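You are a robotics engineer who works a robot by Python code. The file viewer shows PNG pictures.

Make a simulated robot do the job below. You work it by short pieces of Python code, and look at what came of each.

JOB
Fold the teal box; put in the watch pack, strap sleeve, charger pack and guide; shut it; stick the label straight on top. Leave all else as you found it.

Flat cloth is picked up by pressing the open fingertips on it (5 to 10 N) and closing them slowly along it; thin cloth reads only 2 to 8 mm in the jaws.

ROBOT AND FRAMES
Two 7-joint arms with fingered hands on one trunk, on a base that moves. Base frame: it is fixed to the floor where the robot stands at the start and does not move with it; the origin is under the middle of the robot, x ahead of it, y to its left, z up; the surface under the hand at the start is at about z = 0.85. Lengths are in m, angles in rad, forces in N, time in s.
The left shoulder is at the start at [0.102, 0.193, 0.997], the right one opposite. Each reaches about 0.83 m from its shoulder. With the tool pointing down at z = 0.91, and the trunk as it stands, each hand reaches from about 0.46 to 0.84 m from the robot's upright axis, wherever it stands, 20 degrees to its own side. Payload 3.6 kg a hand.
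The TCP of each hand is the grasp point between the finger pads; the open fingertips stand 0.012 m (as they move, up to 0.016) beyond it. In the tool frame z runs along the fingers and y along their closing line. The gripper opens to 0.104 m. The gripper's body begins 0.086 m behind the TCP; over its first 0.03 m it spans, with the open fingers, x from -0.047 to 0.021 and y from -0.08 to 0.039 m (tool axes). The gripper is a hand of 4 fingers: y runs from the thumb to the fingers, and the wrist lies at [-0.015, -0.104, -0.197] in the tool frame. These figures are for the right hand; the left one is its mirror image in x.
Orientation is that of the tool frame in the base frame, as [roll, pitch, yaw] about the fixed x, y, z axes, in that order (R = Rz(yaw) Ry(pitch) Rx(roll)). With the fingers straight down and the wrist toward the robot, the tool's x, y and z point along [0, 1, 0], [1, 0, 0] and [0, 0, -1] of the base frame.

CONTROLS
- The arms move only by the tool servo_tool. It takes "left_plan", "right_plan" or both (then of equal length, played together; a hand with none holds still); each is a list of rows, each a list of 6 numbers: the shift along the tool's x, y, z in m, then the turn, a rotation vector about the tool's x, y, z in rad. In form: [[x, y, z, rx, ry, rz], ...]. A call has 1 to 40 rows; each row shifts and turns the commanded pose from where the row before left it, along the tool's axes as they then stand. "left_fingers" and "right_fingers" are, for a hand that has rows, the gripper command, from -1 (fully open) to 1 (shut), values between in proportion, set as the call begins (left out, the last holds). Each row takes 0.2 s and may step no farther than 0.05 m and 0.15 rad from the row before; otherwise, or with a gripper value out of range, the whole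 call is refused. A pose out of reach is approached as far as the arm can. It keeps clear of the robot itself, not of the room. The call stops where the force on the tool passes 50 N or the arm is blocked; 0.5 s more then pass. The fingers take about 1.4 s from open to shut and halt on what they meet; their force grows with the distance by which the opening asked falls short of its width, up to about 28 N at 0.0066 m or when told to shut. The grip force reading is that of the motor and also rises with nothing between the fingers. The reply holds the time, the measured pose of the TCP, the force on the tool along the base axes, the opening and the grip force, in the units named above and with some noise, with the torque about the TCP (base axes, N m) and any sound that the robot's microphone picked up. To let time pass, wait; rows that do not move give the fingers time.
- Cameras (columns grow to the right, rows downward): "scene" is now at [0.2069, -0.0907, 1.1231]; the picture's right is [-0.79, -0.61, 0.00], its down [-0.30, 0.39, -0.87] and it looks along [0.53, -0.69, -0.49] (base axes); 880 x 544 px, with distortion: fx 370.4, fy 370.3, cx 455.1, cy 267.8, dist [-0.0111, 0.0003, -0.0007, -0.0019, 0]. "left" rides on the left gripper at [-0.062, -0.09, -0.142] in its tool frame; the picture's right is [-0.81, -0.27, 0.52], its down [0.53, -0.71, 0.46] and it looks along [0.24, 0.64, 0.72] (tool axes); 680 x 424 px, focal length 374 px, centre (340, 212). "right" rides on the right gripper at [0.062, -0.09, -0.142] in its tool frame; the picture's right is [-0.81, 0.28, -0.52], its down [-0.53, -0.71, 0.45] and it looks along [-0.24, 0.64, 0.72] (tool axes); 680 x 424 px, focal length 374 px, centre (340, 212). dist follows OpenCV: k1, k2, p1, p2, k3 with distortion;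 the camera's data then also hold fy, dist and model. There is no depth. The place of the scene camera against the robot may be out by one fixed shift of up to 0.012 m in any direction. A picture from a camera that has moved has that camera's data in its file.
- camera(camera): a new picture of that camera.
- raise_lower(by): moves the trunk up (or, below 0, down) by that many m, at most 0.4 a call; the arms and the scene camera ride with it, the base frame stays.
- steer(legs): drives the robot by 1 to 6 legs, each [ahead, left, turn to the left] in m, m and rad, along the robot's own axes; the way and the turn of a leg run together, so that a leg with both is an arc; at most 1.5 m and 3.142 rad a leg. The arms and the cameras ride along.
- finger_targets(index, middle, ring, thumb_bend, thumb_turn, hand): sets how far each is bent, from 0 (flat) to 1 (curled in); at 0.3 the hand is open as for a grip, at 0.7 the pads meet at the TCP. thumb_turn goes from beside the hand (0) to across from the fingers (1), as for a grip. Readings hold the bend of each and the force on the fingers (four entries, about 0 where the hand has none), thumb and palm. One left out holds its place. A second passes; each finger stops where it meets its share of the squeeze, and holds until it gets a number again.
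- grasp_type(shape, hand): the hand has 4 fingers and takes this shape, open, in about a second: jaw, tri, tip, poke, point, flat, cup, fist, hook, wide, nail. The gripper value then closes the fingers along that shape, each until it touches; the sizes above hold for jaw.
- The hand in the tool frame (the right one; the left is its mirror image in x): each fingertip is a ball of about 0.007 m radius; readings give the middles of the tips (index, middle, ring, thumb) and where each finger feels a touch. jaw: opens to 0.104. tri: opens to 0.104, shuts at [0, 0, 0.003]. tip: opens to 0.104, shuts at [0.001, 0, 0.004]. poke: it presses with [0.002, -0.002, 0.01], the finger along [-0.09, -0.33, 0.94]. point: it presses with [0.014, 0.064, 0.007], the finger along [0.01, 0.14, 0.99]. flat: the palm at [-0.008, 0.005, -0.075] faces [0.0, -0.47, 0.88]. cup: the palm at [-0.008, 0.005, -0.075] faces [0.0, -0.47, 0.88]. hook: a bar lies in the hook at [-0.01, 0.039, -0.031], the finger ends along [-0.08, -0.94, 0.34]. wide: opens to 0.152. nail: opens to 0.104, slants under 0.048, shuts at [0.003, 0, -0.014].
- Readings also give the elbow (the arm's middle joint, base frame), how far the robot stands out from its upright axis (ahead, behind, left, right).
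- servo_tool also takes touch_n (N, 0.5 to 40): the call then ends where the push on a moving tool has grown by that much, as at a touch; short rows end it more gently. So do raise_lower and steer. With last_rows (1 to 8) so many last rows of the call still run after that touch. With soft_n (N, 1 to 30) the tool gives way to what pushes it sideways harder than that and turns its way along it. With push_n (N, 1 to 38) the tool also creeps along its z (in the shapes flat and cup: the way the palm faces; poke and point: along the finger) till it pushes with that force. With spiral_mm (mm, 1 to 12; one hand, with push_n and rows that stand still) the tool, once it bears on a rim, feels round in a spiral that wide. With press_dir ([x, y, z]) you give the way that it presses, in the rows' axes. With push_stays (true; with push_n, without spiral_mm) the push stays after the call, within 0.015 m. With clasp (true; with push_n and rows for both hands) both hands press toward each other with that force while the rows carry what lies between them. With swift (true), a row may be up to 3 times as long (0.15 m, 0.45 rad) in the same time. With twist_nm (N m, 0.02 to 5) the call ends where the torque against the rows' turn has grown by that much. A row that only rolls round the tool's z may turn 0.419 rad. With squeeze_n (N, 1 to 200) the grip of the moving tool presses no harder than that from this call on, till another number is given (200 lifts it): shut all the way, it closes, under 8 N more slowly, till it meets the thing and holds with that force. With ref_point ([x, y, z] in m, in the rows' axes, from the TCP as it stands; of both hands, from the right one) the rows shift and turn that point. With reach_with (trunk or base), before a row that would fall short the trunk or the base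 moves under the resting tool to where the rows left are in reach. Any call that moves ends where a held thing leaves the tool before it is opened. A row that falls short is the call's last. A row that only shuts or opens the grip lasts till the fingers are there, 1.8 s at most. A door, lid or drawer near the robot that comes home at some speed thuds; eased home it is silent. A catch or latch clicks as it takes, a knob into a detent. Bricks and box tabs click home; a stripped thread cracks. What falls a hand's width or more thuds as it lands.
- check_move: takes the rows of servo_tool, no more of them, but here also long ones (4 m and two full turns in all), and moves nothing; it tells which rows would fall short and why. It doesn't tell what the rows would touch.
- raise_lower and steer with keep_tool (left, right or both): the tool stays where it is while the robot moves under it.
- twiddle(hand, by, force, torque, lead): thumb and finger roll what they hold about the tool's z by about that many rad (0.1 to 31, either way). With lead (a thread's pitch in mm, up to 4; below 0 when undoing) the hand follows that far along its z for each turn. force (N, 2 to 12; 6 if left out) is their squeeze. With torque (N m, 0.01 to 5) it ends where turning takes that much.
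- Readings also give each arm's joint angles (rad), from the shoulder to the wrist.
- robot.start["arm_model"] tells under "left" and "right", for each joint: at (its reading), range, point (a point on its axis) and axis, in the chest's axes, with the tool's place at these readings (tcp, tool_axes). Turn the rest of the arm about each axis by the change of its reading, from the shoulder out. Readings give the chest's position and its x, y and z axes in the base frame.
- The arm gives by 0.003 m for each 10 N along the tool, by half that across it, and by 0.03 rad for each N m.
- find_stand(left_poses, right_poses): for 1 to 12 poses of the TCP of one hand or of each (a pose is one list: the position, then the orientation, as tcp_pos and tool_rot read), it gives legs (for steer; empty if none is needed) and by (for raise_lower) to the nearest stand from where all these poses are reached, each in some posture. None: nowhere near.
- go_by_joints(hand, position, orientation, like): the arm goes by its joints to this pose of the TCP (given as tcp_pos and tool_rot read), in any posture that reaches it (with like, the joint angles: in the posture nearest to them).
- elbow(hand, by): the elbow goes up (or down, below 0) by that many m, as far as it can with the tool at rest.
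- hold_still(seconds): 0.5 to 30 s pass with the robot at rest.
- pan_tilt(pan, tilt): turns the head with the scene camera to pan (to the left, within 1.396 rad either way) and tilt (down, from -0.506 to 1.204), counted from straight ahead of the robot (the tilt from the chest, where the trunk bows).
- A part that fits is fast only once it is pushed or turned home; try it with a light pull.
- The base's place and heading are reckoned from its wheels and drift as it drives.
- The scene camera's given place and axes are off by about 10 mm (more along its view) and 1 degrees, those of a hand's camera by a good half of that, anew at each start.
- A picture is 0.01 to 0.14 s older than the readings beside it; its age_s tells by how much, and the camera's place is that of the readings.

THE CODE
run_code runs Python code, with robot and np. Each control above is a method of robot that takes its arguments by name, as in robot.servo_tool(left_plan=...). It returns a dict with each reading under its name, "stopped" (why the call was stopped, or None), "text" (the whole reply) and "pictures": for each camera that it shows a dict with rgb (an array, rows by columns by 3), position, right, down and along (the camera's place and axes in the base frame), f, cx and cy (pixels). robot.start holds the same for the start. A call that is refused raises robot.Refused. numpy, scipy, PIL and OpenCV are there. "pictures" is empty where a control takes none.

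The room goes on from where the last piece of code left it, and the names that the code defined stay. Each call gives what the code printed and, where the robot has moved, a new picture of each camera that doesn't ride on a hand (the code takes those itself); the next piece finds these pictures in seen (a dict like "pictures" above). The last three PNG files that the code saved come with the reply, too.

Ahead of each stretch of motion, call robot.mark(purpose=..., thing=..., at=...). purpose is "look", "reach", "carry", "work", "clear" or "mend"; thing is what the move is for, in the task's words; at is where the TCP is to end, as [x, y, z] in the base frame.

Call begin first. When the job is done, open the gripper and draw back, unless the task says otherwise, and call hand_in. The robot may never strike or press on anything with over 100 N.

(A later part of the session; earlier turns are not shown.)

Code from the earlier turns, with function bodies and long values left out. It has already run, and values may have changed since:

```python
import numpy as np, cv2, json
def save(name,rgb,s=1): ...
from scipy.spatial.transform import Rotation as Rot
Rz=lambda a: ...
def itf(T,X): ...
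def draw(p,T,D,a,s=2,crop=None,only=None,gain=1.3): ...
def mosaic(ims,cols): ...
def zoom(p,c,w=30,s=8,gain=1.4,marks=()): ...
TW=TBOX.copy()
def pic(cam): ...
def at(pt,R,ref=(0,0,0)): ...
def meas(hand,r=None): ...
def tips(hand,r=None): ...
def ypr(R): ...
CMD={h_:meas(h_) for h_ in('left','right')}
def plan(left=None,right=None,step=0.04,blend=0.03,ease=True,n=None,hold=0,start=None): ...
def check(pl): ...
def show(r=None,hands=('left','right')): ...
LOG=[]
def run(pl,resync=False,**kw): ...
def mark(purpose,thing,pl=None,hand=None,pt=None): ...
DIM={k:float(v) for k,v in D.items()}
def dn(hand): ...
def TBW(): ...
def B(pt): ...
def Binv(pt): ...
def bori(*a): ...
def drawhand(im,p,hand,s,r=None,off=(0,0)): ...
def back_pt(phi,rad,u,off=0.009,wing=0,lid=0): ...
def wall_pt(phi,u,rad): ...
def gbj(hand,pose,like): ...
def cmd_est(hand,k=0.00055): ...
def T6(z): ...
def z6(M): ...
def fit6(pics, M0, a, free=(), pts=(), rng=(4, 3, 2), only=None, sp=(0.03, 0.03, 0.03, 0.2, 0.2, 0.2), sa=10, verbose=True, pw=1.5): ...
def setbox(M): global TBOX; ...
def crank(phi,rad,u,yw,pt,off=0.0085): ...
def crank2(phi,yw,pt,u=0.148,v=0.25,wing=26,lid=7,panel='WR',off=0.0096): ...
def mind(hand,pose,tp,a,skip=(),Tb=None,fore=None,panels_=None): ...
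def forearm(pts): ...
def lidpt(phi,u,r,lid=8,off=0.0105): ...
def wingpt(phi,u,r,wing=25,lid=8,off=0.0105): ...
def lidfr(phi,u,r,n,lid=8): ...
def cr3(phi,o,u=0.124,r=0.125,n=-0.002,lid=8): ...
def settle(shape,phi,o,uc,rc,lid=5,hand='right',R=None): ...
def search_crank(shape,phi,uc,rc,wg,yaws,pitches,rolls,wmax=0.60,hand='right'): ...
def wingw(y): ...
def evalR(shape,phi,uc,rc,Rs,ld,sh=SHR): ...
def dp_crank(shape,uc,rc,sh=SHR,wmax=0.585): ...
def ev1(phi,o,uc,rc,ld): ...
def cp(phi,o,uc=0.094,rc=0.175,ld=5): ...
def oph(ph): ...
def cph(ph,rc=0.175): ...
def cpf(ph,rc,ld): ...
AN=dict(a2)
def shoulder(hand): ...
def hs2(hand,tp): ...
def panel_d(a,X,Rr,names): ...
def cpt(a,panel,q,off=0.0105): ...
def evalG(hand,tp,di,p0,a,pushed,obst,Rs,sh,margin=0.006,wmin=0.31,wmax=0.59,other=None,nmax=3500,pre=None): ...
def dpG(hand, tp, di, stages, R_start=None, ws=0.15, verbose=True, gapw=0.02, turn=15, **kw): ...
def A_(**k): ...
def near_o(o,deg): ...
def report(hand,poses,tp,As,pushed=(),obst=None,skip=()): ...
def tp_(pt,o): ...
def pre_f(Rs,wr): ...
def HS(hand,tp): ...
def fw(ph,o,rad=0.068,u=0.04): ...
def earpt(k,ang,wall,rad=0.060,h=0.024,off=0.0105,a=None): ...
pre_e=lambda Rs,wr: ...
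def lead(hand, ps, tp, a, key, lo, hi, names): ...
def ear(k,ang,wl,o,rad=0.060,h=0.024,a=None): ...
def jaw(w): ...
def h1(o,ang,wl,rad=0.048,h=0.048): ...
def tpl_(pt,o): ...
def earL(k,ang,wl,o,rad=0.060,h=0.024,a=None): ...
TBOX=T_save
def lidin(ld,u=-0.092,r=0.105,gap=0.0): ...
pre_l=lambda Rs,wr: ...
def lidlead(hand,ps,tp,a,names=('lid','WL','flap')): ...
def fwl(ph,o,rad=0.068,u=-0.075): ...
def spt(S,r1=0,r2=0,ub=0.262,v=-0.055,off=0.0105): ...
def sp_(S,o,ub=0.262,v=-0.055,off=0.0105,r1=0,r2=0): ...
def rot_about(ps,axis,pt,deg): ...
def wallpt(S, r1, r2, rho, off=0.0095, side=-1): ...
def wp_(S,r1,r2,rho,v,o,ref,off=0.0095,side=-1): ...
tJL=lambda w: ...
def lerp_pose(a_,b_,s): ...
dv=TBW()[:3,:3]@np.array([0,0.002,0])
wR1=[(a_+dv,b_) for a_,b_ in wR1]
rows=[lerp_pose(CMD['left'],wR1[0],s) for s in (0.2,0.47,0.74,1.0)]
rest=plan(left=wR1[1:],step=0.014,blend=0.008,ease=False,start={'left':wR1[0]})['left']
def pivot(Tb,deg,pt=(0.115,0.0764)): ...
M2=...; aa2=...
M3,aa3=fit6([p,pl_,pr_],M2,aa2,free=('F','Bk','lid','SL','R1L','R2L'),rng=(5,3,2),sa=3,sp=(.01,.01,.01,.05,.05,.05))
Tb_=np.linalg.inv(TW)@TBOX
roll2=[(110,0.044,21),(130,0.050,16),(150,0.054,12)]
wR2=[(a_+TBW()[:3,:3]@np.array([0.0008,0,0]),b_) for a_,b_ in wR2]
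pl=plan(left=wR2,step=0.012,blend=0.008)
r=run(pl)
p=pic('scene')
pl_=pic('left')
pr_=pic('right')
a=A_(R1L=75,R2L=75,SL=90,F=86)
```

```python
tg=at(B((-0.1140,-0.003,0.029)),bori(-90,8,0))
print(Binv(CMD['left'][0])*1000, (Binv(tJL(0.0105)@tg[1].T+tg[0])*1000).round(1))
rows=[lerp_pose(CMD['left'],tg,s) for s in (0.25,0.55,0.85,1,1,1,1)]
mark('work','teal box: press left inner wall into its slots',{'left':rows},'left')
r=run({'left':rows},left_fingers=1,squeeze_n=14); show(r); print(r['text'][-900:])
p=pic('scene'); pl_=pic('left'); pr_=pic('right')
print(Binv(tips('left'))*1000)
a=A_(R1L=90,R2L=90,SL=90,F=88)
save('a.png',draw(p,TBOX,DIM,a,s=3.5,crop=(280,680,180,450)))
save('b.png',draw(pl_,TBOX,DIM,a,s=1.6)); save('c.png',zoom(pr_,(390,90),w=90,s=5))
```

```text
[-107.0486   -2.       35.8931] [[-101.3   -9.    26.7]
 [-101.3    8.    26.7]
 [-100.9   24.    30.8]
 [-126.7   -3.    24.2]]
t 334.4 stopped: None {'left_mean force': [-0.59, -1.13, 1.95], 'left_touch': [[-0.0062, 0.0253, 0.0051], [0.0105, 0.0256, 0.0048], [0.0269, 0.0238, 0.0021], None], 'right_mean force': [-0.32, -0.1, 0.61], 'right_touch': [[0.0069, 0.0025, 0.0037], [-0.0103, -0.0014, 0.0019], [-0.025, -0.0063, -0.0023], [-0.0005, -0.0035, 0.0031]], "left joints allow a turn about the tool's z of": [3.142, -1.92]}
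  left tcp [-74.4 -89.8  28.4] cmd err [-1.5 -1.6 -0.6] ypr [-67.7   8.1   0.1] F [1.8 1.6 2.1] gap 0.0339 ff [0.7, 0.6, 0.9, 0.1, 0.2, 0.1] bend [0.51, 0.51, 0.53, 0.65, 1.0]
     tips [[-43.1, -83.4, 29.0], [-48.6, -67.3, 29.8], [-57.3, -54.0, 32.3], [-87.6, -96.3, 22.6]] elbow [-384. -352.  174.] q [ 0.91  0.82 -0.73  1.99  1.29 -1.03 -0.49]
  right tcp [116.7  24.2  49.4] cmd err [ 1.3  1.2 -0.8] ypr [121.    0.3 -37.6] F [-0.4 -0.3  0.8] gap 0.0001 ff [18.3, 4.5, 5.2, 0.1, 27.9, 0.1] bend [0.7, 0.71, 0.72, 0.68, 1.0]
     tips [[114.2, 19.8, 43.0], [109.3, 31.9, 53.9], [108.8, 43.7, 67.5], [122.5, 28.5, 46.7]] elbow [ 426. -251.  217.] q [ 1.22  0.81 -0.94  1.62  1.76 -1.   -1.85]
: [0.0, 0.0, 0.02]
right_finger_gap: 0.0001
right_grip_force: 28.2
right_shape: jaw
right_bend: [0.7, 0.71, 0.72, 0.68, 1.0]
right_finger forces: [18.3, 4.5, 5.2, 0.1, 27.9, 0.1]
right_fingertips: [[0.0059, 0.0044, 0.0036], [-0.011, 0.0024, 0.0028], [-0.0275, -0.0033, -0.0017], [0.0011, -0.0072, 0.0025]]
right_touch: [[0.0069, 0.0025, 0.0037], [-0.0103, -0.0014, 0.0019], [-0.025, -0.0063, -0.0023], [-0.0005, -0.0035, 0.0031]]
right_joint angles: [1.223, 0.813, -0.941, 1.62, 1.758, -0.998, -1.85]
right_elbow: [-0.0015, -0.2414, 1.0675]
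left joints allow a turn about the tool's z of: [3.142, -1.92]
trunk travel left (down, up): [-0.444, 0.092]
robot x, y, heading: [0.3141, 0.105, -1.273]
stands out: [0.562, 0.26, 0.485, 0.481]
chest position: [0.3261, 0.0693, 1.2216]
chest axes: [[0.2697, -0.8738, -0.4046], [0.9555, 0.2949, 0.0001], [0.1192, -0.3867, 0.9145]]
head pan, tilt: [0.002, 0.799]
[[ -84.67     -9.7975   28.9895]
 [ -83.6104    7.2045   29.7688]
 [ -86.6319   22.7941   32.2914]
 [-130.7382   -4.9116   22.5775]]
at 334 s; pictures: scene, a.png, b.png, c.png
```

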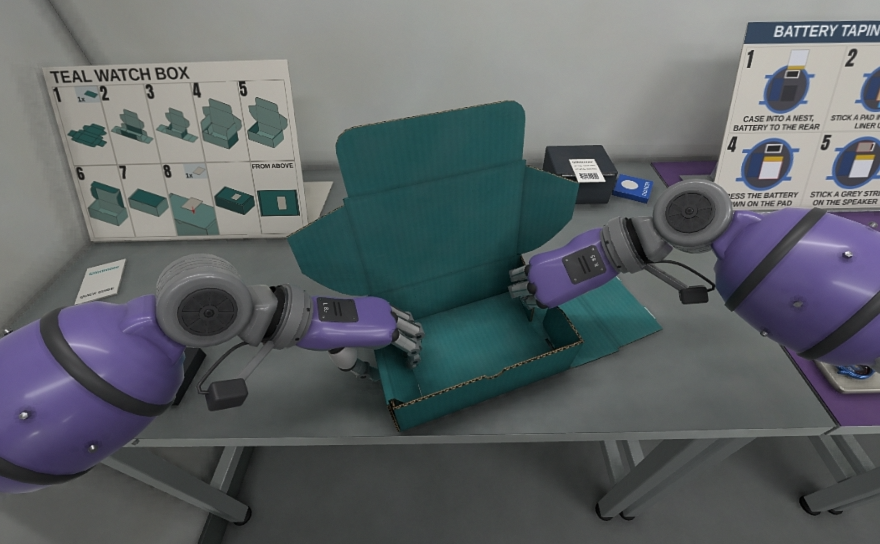

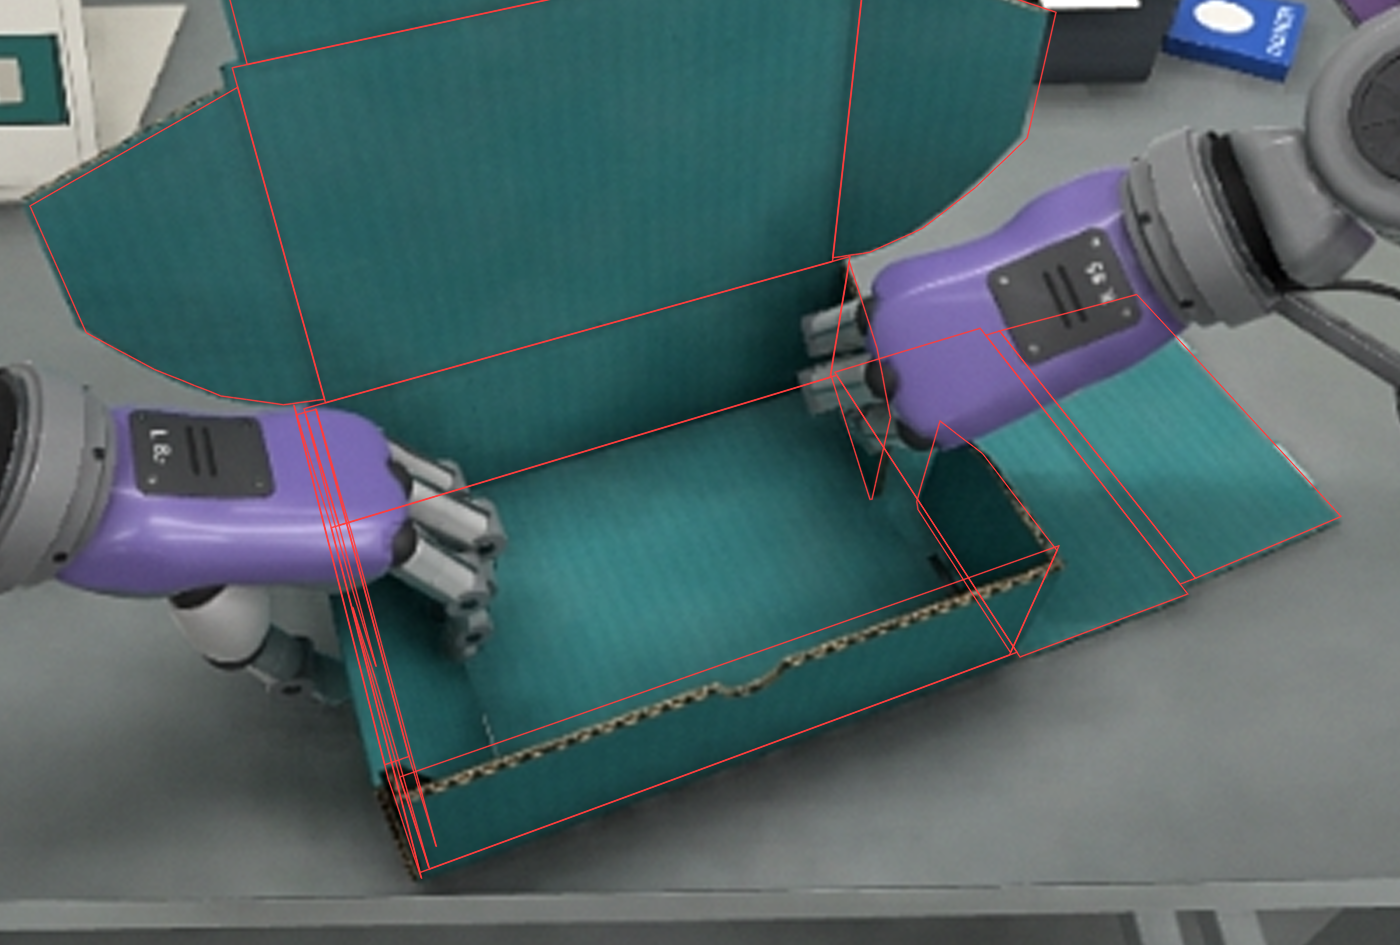

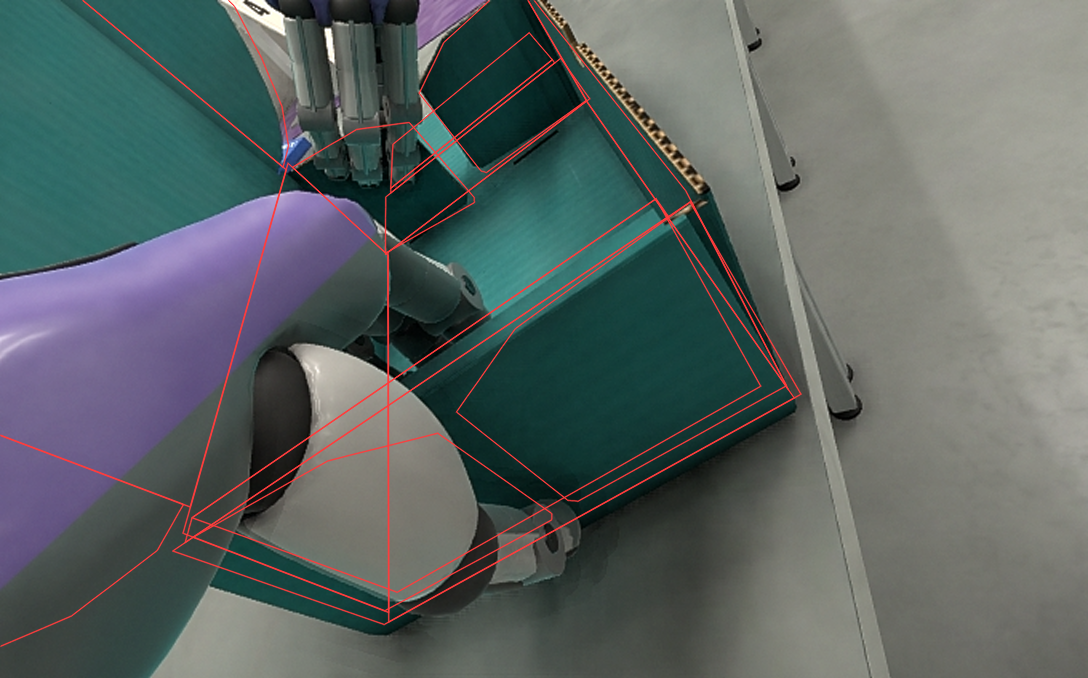

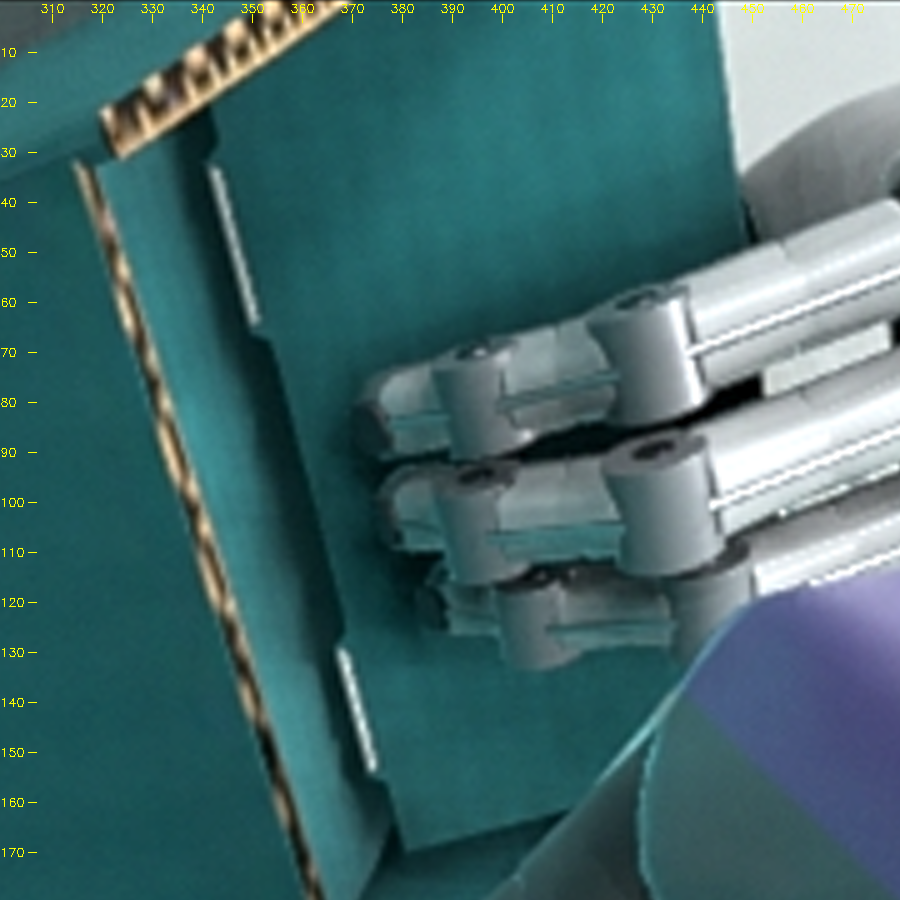

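```python
r=run({'left':[CMD['left']]*5},left_fingers=1); show(r,('left',)); print([l for l in r['text'].split('\n') if 'sound' in l or 'click' in l])
print(Binv(tips('left'))*1000, r['left_grip_force'])
pr_=pic('right'); save('c.png',zoom(pr_,(390,90),w=90,s=5))
```

```text
t 335.9 stopped: None {'left_mean force': [0.69, 1.06, 0.62], 'left_touch': [[-0.0059, 0.0207, 0.0046], [0.0107, 0.02, 0.0046], [0.0268, 0.0196, 0.0013], [-0.0009, -0.0034, 0.0022]], 'right_mean force': [-0.59, -0.89, 0.52], 'right_touch': [[0.0084, 0.0019, 0.0034], [-0.0096, -0.0022, 0.0016], [-0.0259, -0.0068, -0.0011], [0.0001, -0.0033, 0.0029]], "left joints allow a turn about the tool's z of": [3.142, -1.92]}
  left tcp [-73.6 -90.4  27.7] cmd err [-0.8 -2.2 -1.3] ypr [-67.7   8.    0. ] F [-1.9 -2.   0.6] gap 0.0275 ff [4.5, 1.1, 1.2, 0.0, 9.8, 0.0] bend [0.57, 0.56, 0.57, 0.64, 1.0]
     tips [[-48.1, -86.8, 28.4], [-53.9, -70.0, 28.6], [-61.4, -55.0, 31.2], [-80.5, -94.1, 25.4]] elbow [-384. -352.  174.] q [ 0.91  0.82 -0.73  1.99  1.29 -1.04 -0.49]
[]
[[ -90.5574  -11.0686   28.3779]
 [ -89.5283    6.6341   28.63  ]
 [ -90.8392   23.4307   31.1785]
 [-123.2755   -5.5542   25.3986]] 14.5
at 336 s; pictures: scene, c.png
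```

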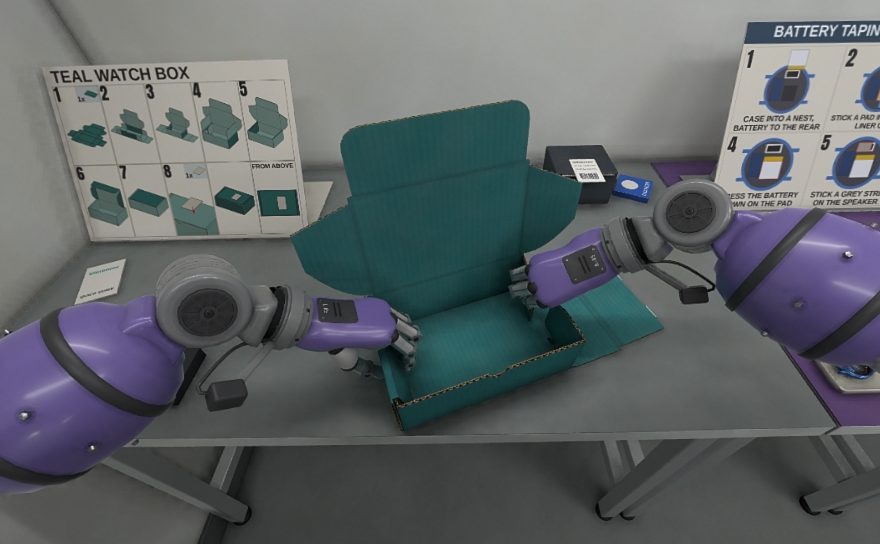

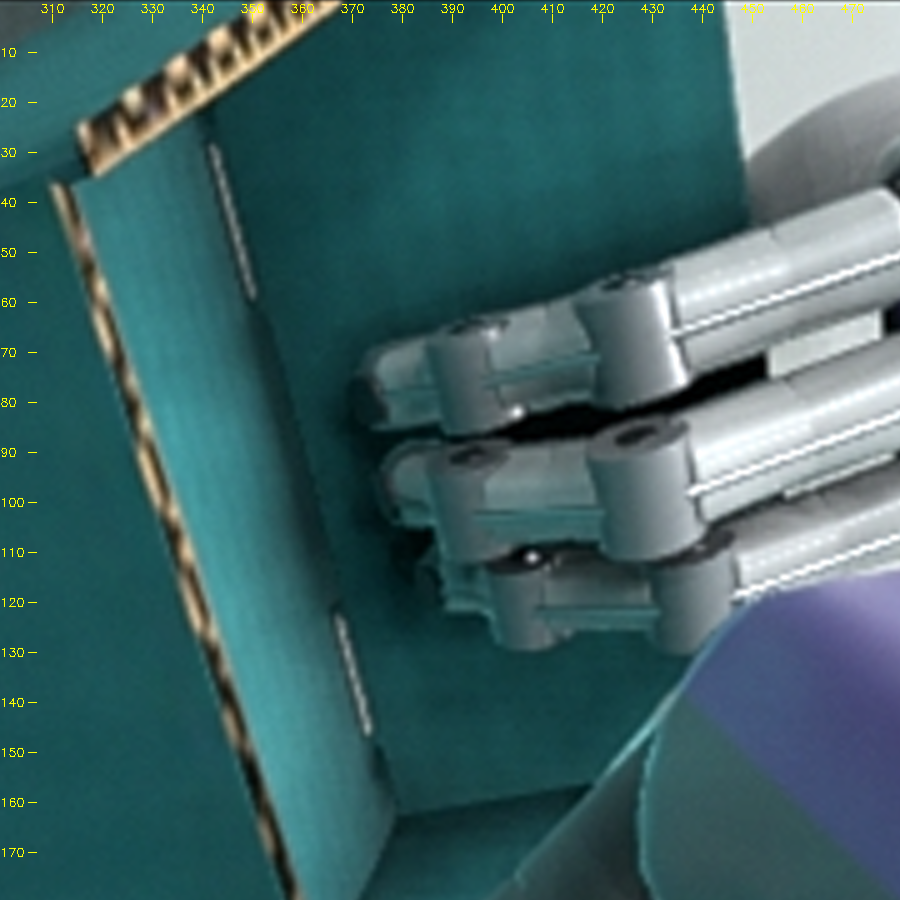

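```python
tg2=(CMD['left'][0]+TBW()[:3,:3]@np.array([-0.003,0,0]),CMD['left'][1])
rows=[lerp_pose(CMD['left'],tg2,s) for s in (0.2,0.5,0.8,1,1,1,1)]
r=run({'left':rows},left_fingers=1,squeeze_n=200); show(r); print([l for l in r['text'].split('\n') if 'sound' in l or 'click' in l])
print(Binv(tips('left'))*1000, r['left_grip_force'])
pr_=pic('right'); save('c.png',zoom(pr_,(390,90),w=90,s=5))
p=pic('scene'); save('a.png',zoom(p,(420,360),w=80,s=6))
```

```text
t 338.2 stopped: None {'left_mean force': [1.95, 3.53, 0.14], 'left_touch': [[-0.0059, 0.0138, 0.0024], [0.0114, 0.0148, -0.0001], [0.0269, 0.0136, -0.0009], [-0.0009, 0.0057, 0.0012]], 'right_mean force': [-2.33, -3.59, -0.18], 'right_touch': [[0.0075, 0.0019, 0.0036], [-0.008, -0.0033, 0.0017], [-0.0253, -0.0069, -0.0039], [0.0004, -0.0044, 0.0024]], "left joints allow a turn about the tool's z of": [3.142, -1.92]}
  left tcp [-77.  -90.4  28. ] cmd err [-1.4 -1.  -1. ] ypr [-67.8   7.9  -0.1] F [-2.9 -2.6 -0.2] gap 0.0173 ff [10.7, 3.7, 2.3, 0.1, 20.7, 0.0] bend [0.63, 0.62, 0.62, 0.75, 1.0]
     tips [[-57.9, -89.2, 27.5], [-63.8, -72.8, 28.1], [-69.9, -59.5, 31.6], [-76.7, -92.3, 28.1]] elbow [-384. -353.  177.] q [ 0.91  0.83 -0.73  1.99  1.3  -1.03 -0.5 ]
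  right tcp [117.9  24.8  49.9] cmd err [ 2.5  1.7 -0.3] ypr [120.5   0.3 -37.7] F [2.3 2.6 0.2] gap 0.0001 ff [20.2, 4.6, 1.6, 0.1, 29.6, 0.1] bend [0.7, 0.72, 0.73, 0.68, 1.0]
     tips [[113.9, 19.6, 43.5], [111.7, 32.4, 53.7], [109.2, 43.1, 68.5], [124.5, 29.3, 47.5]] elbow [ 424. -252.  217.] q [ 1.22  0.82 -0.94  1.62  1.76 -0.99 -1.85]
[]
[[-100.5161   -9.5337   27.4896]
 [ -99.7856    7.8667   28.0772]
 [-100.3728   22.4704   31.6149]
 [-119.0804   -5.3259   28.1451]] 27.7
at 338 s; pictures: scene, c.png, a.png
```

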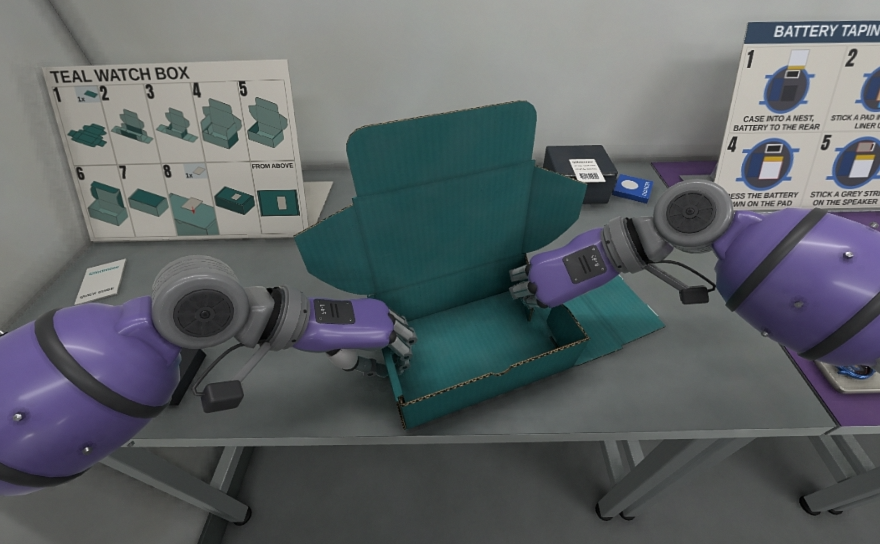

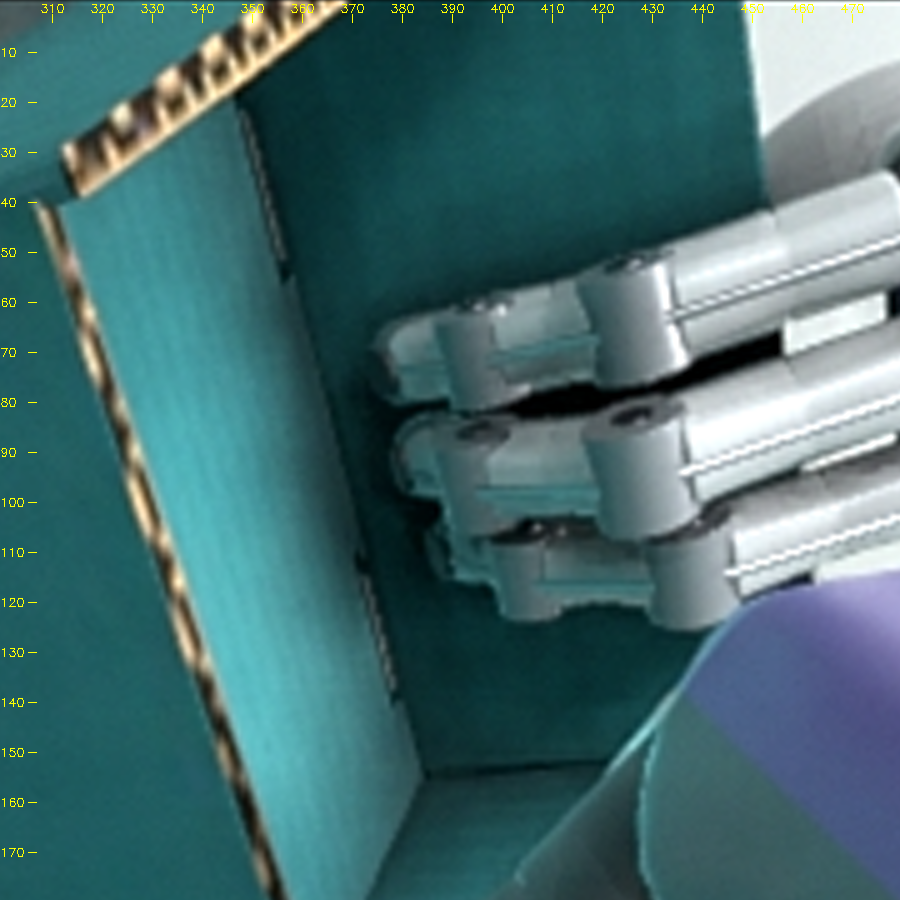

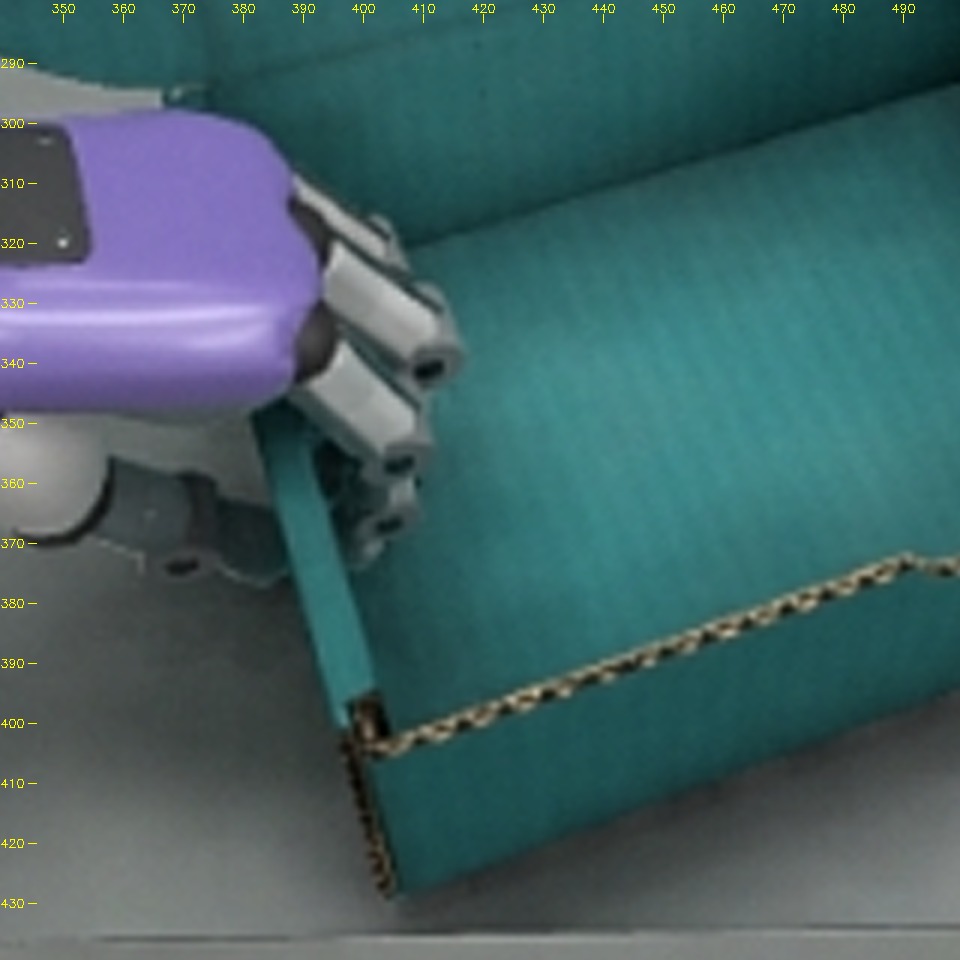

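```python
def snd(r): return [l for l in r['text'].split('\n') if any(k in l.lower() for k in ('sound','click','heard','thud'))]
mark('work','teal box: press left inner wall into its slots',pt=CMD['left'][0]-[0,0,0.004])
r=run({'left':[CMD['left']]*7},resync=True,push_n=16,press_dir=dn('left')); show(r); print(snd(r))
print(Binv(tips('left'))*1000, r['left_grip_force'])
pr_=pic('right'); save('c.png',zoom(pr_,(390,90),w=90,s=5))
p=pic('scene'); save('a.png',zoom(p,(420,360),w=80,s=6))
```

```text
t 339.7 stopped: None {'left_mean force': [5.35, 7.01, 12.04], 'left_touch': [[-0.0061, 0.0139, 0.0017], [0.011, 0.0137, 0.0008], [0.0279, 0.0141, -0.0019], [-0.001, 0.0036, 0.0012]], 'right_mean force': [-1.97, -4.36, 0.04], 'right_touch': [[0.008, 0.0016, 0.0034], [-0.008, -0.0024, 0.002], [-0.0256, -0.0066, -0.0049], [0.0007, -0.0034, 0.003]], "left joints allow a turn about the tool's z of": [3.142, -2.443]}
  left tcp [-76.3 -90.9  22.6] cmd err [0. 0. 0.] ypr [-67.9   8.6   0.2] F [-7.3 -7.  16.2] gap 0.0169 ff [12.4, 3.9, 2.7, 0.0, 29.1, 0.0] bend [0.63, 0.62, 0.62, 0.74, 1.0]
     tips [[-57.0, -90.1, 23.1], [-63.1, -73.4, 22.9], [-69.2, -60.1, 26.5], [-76.0, -92.9, 22.7]] elbow [-380. -354.  175.] q [ 0.89  0.83 -0.73  1.98  1.3  -1.01 -0.52]
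  right tcp [117.6  23.4  49.6] cmd err [ 2.2  0.4 -0.6] ypr [120.6   0.1 -37.9] F [ 3.9  3.5 -0.3] gap 0.0001 ff [19.6, 4.2, 0.7, 0.1, 28.1, 0.0] bend [0.7, 0.71, 0.73, 0.68, 1.0]
     tips [[113.7, 18.2, 43.1], [111.5, 31.0, 53.5], [109.6, 41.4, 67.5], [124.2, 28.0, 47.2]] elbow [ 425. -253.  217.] q [ 1.22  0.82 -0.94  1.62  1.76 -0.99 -1.85]
[]
[[-100.0377  -10.767    23.1026]
 [ -99.3572    7.032    22.9488]
 [ -99.9578   21.6228   26.5375]
 [-118.6777   -6.1214   22.7325]] 27.9
at 340 s; pictures: scene, c.png, a.png
```

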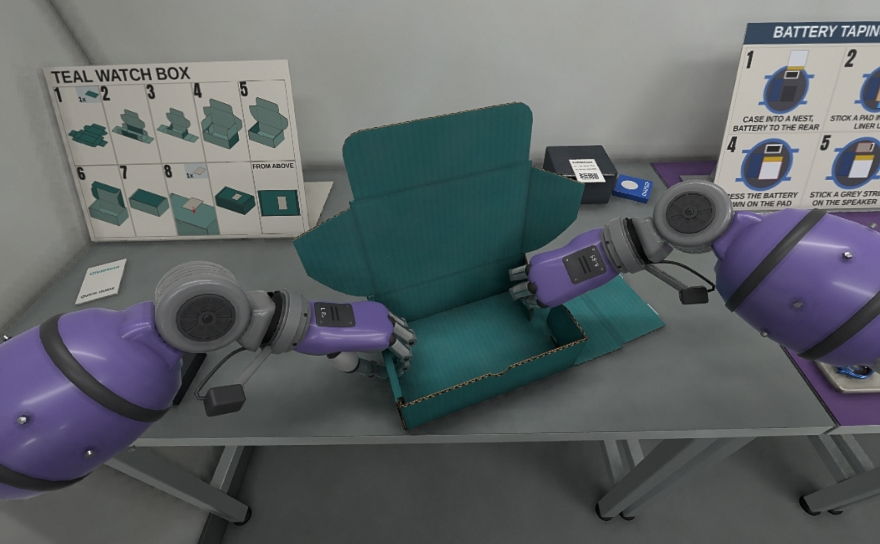

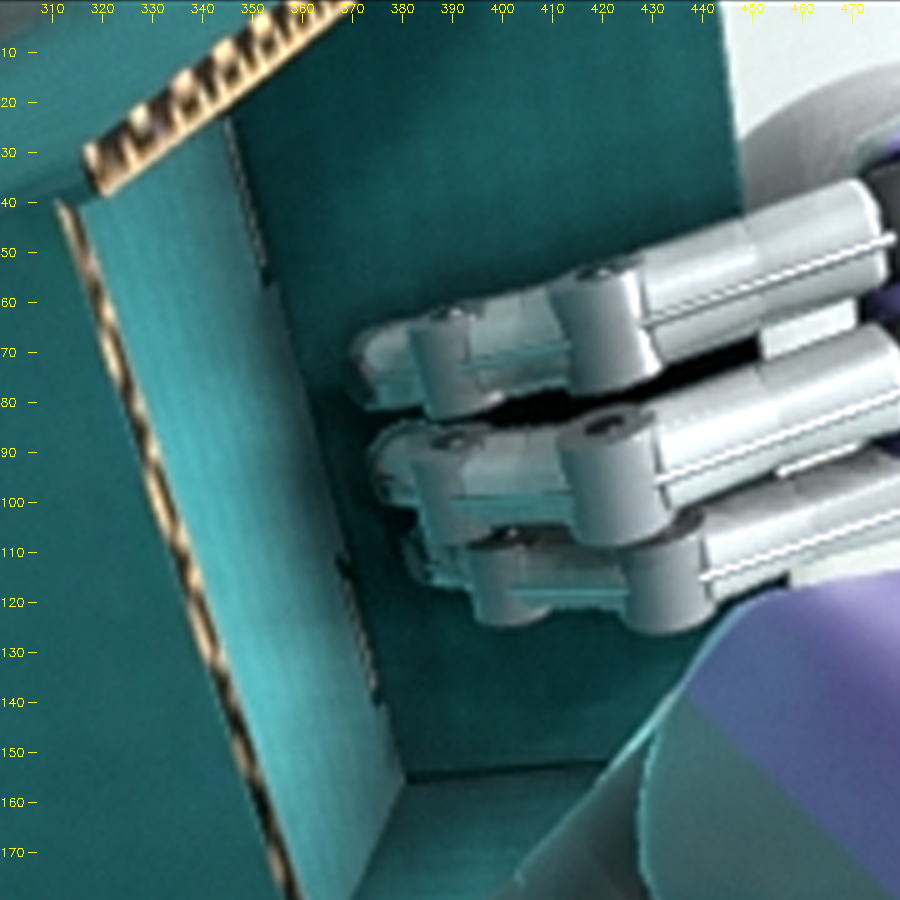

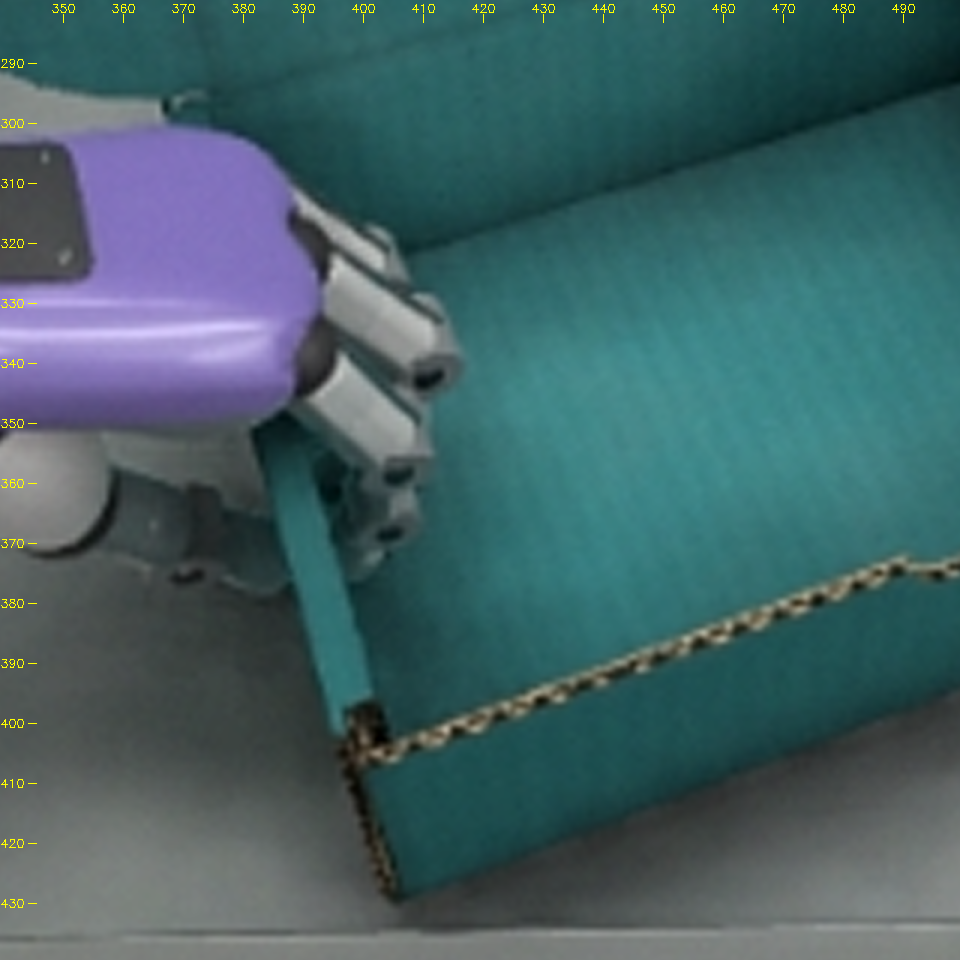

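```python
ks=set()
for r_ in LOG[-12:]: ks|=set(r_.keys())-set(robot.start.keys())
print(ks)
print(r['text'])
ims=[np.asarray(pic('right')['rgb']).astype(float) for _ in range(6)]
pa=dict(pr_); pa['rgb']=np.mean(ims,0)
save('a.png',mosaic([zoom(pa,(348,42),w=24,s=14,gain=2.6),zoom(pa,(370,128),w=24,s=14,gain=2.6)],2))
ims=[np.asarray(pic('scene')['rgb']).astype(float) for _ in range(6)]
pb=dict(p); pb['rgb']=np.mean(ims,0)
save('b.png',mosaic([zoom(pb,(398,405),w=28,s=12,gain=2.0),zoom(pb,(378,300),w=28,s=12,gain=2.0)],2))
pl_=pic('left'); save('c.png',np.clip(cv2.resize(np.asarray(pl_['rgb']),None,fx=2,fy=2,interpolation=cv2.INTER_CUBIC)*1.6,0,255))
```

```text
{'left_touch', 'left_mean force', 'right_touch', "right joints allow a turn about the tool's z of", 'right_mean force', 'right_still pressing with', "left joints allow a turn about the tool's z of"}
time_s: 339.7
left_tcp_pos: [0.525, -0.2738, 0.8726]
left_tool_rot: [2.992, -0.003, -0.94]
left_ft_force: [5.4, 8.6, 16.2]
left_mean force: [5.35, 7.01, 12.04]
left_wrist_torque: [-0.09, 0.06, -0.09]
left_finger_gap: 0.0169
left_grip_force: 27.9
left_shape: jaw
left_bend: [0.63, 0.62, 0.62, 0.74, 1.0]
left_finger forces: [12.4, 3.9, 2.7, 0.0, 29.1, 0.0]
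left_fingertips: [[-0.0065, 0.0181, 0.0022], [0.0113, 0.0187, 0.0025], [0.0259, 0.0186, -0.0011], [-0.0019, -0.0004, -0.0002]]
left_touch: [[-0.0061, 0.0139, 0.0017], [0.011, 0.0137, 0.0008], [0.0279, 0.0141, -0.0019], [-0.001, 0.0036, 0.0012]]
left_joint angles: [0.894, 0.826, -0.728, 1.981, 1.297, -1.014, -0.52]
left_elbow: [0.7556, 0.0554, 1.0249]
right_tcp_pos: [0.3647, -0.4319, 0.8996]
right_tool_rot: [3.139, 0.661, 2.351]
right_ft_force: [-2.9, -4.3, -0.3]
right_mean force: [-1.97, -4.36, 0.04]
right_wrist_torque: [-0.04, -0.02, -0.14]
right_finger_gap: 0.0001
right_grip_force: 28.1
right_shape: jaw
right_bend: [0.7, 0.71, 0.73, 0.68, 1.0]
right_finger forces: [19.6, 4.2, 0.7, 0.1, 28.1, 0.0]
right_fingertips: [[0.0059, 0.006, 0.0036], [-0.01, 0.0014, 0.0029], [-0.0264, -0.0023, -0.0021], [0.001, -0.008, 0.0022]]
right_touch: [[0.008, 0.0016, 0.0034], [-0.008, -0.0024, 0.002], [-0.0256, -0.0066, -0.0049], [0.0007, -0.0034, 0.003]]
right_joint angles: [1.22, 0.815, -0.941, 1.616, 1.756, -0.991, -1.85]
right_elbow: [-0.0005, -0.2381, 1.0675]
left joints allow a turn about the tool's z of: [3.142, -2.443]
trunk travel left (down, up): [-0.444, 0.092]
robot x, y, heading: [0.3141, 0.105, -1.273]
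stands out: [0.563, 0.26, 0.487, 0.481]
chest position: [0.3263, 0.0711, 1.2223]
chest axes: [[0.2697, -0.8742, -0.4037], [0.9555, 0.2949, -0.0003], [0.1193, -0.3857, 0.9149]]
head pan, tilt: [0.002, 0.799]
at 340 s; pictures: a.png, b.png, c.png
```

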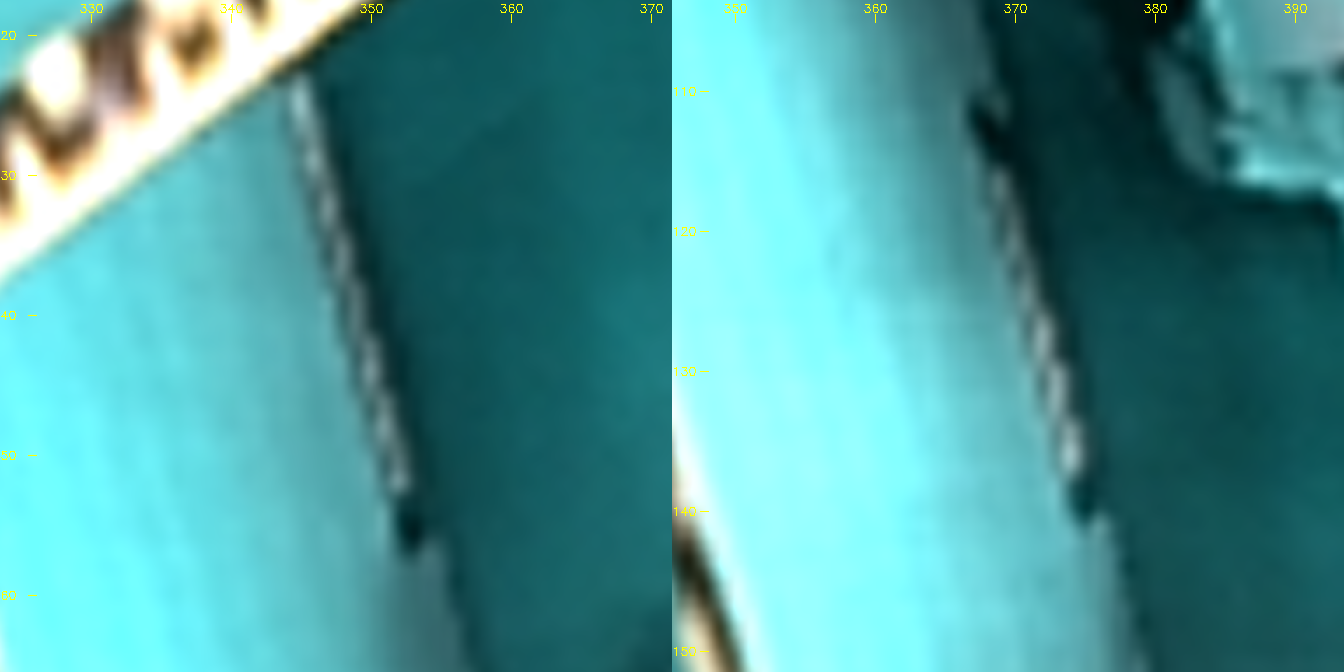

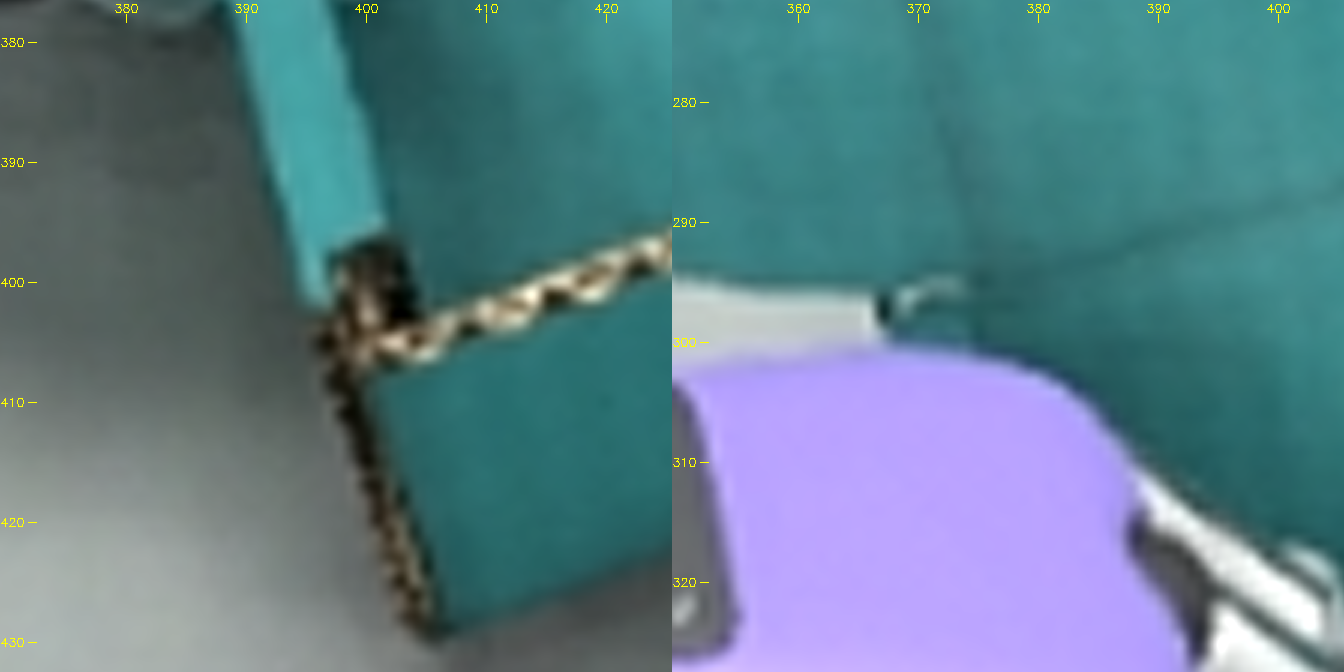

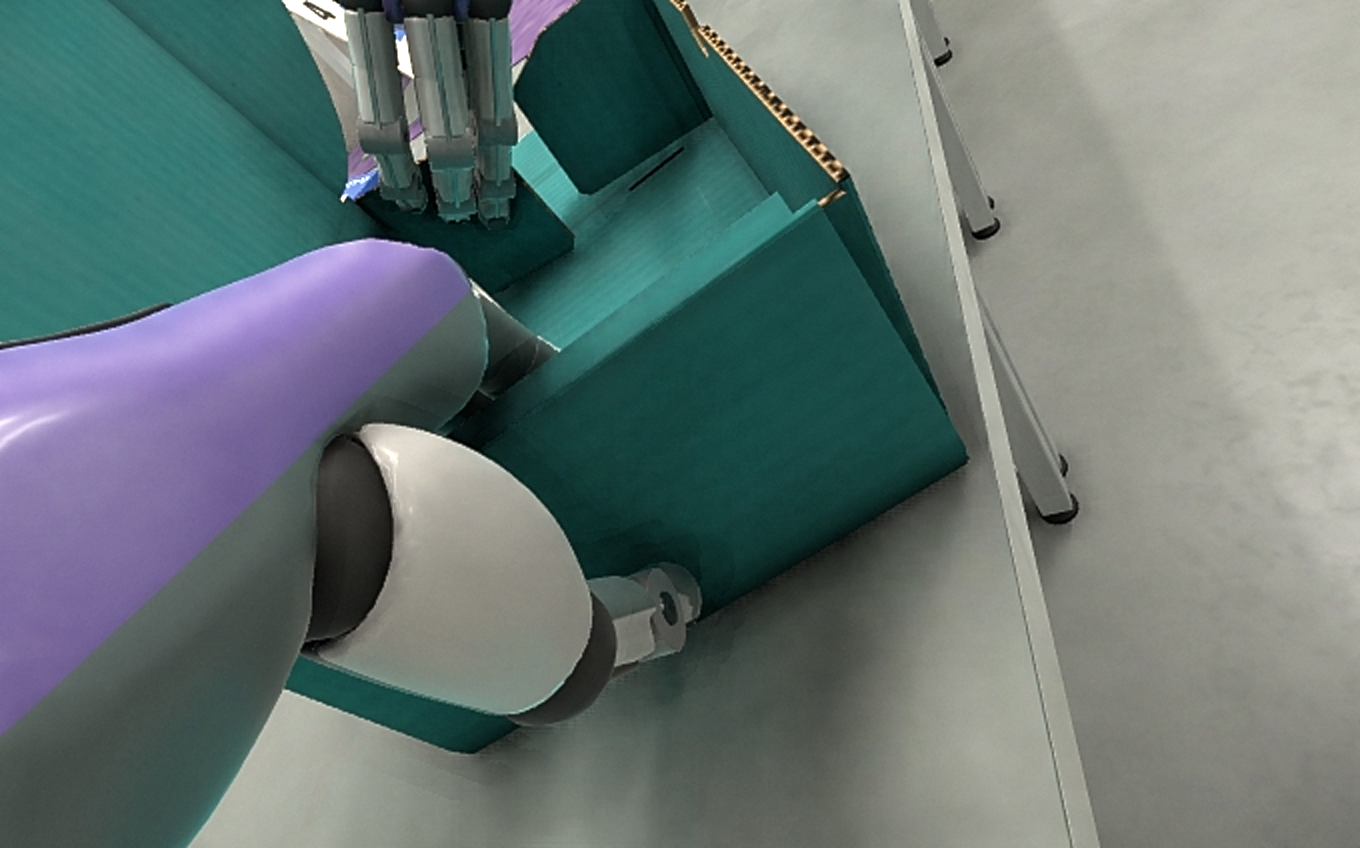

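```python
ims=[np.asarray(pic('left')['rgb']).astype(float) for _ in range(6)]
pc=dict(pl_); pc['rgb']=np.mean(ims,0)
a=A_(R1L=80,R2L=100,SL=90,F=86)
M2,aa2=fit6([pb],Tb_,a,free=('F','Bk','lid'),rng=(7,4,2),sa=3,sp=(.01,.01,.001,.05,.02,.02))
M3,aa3=fit6([pb,pa,pc],M2,aa2,free=('F','Bk','lid','SL'),rng=(5,3,2),sa=3,sp=(.01,.01,.01,.05,.05,.05))
save('a.png',zoom(pc,(405,100),w=32,s=14,gain=1.8))
save('b.png',draw(pb,TW@M2,DIM,aa2,s=3.5,crop=(280,680,180,450)))
print(itf(M3,itf(TW,pa['position']))*1000, itf(M3,itf(TW,pc['position']))*1000)
```

```text
base at [ 35.8 -40.4   2.6] yaw,roll,pitch [22.3 -0.6 -0.6] {'F': 80.9, 'Bk': 92.7, 'lid': -2.8} n [89] rms 0.64
base at [ 35.6 -39.6   2.9] yaw,roll,pitch [22.1 -0.5 -1.1] {'F': 79.5, 'Bk': 92.1, 'lid': -1.3, 'SL': 84.1} n [91, 19, 12] rms 0.76
[209.5893 -97.3687 115.3274] [-226.7564  -75.7311  146.2032]
at 340 s; pictures: a.png, b.png
```

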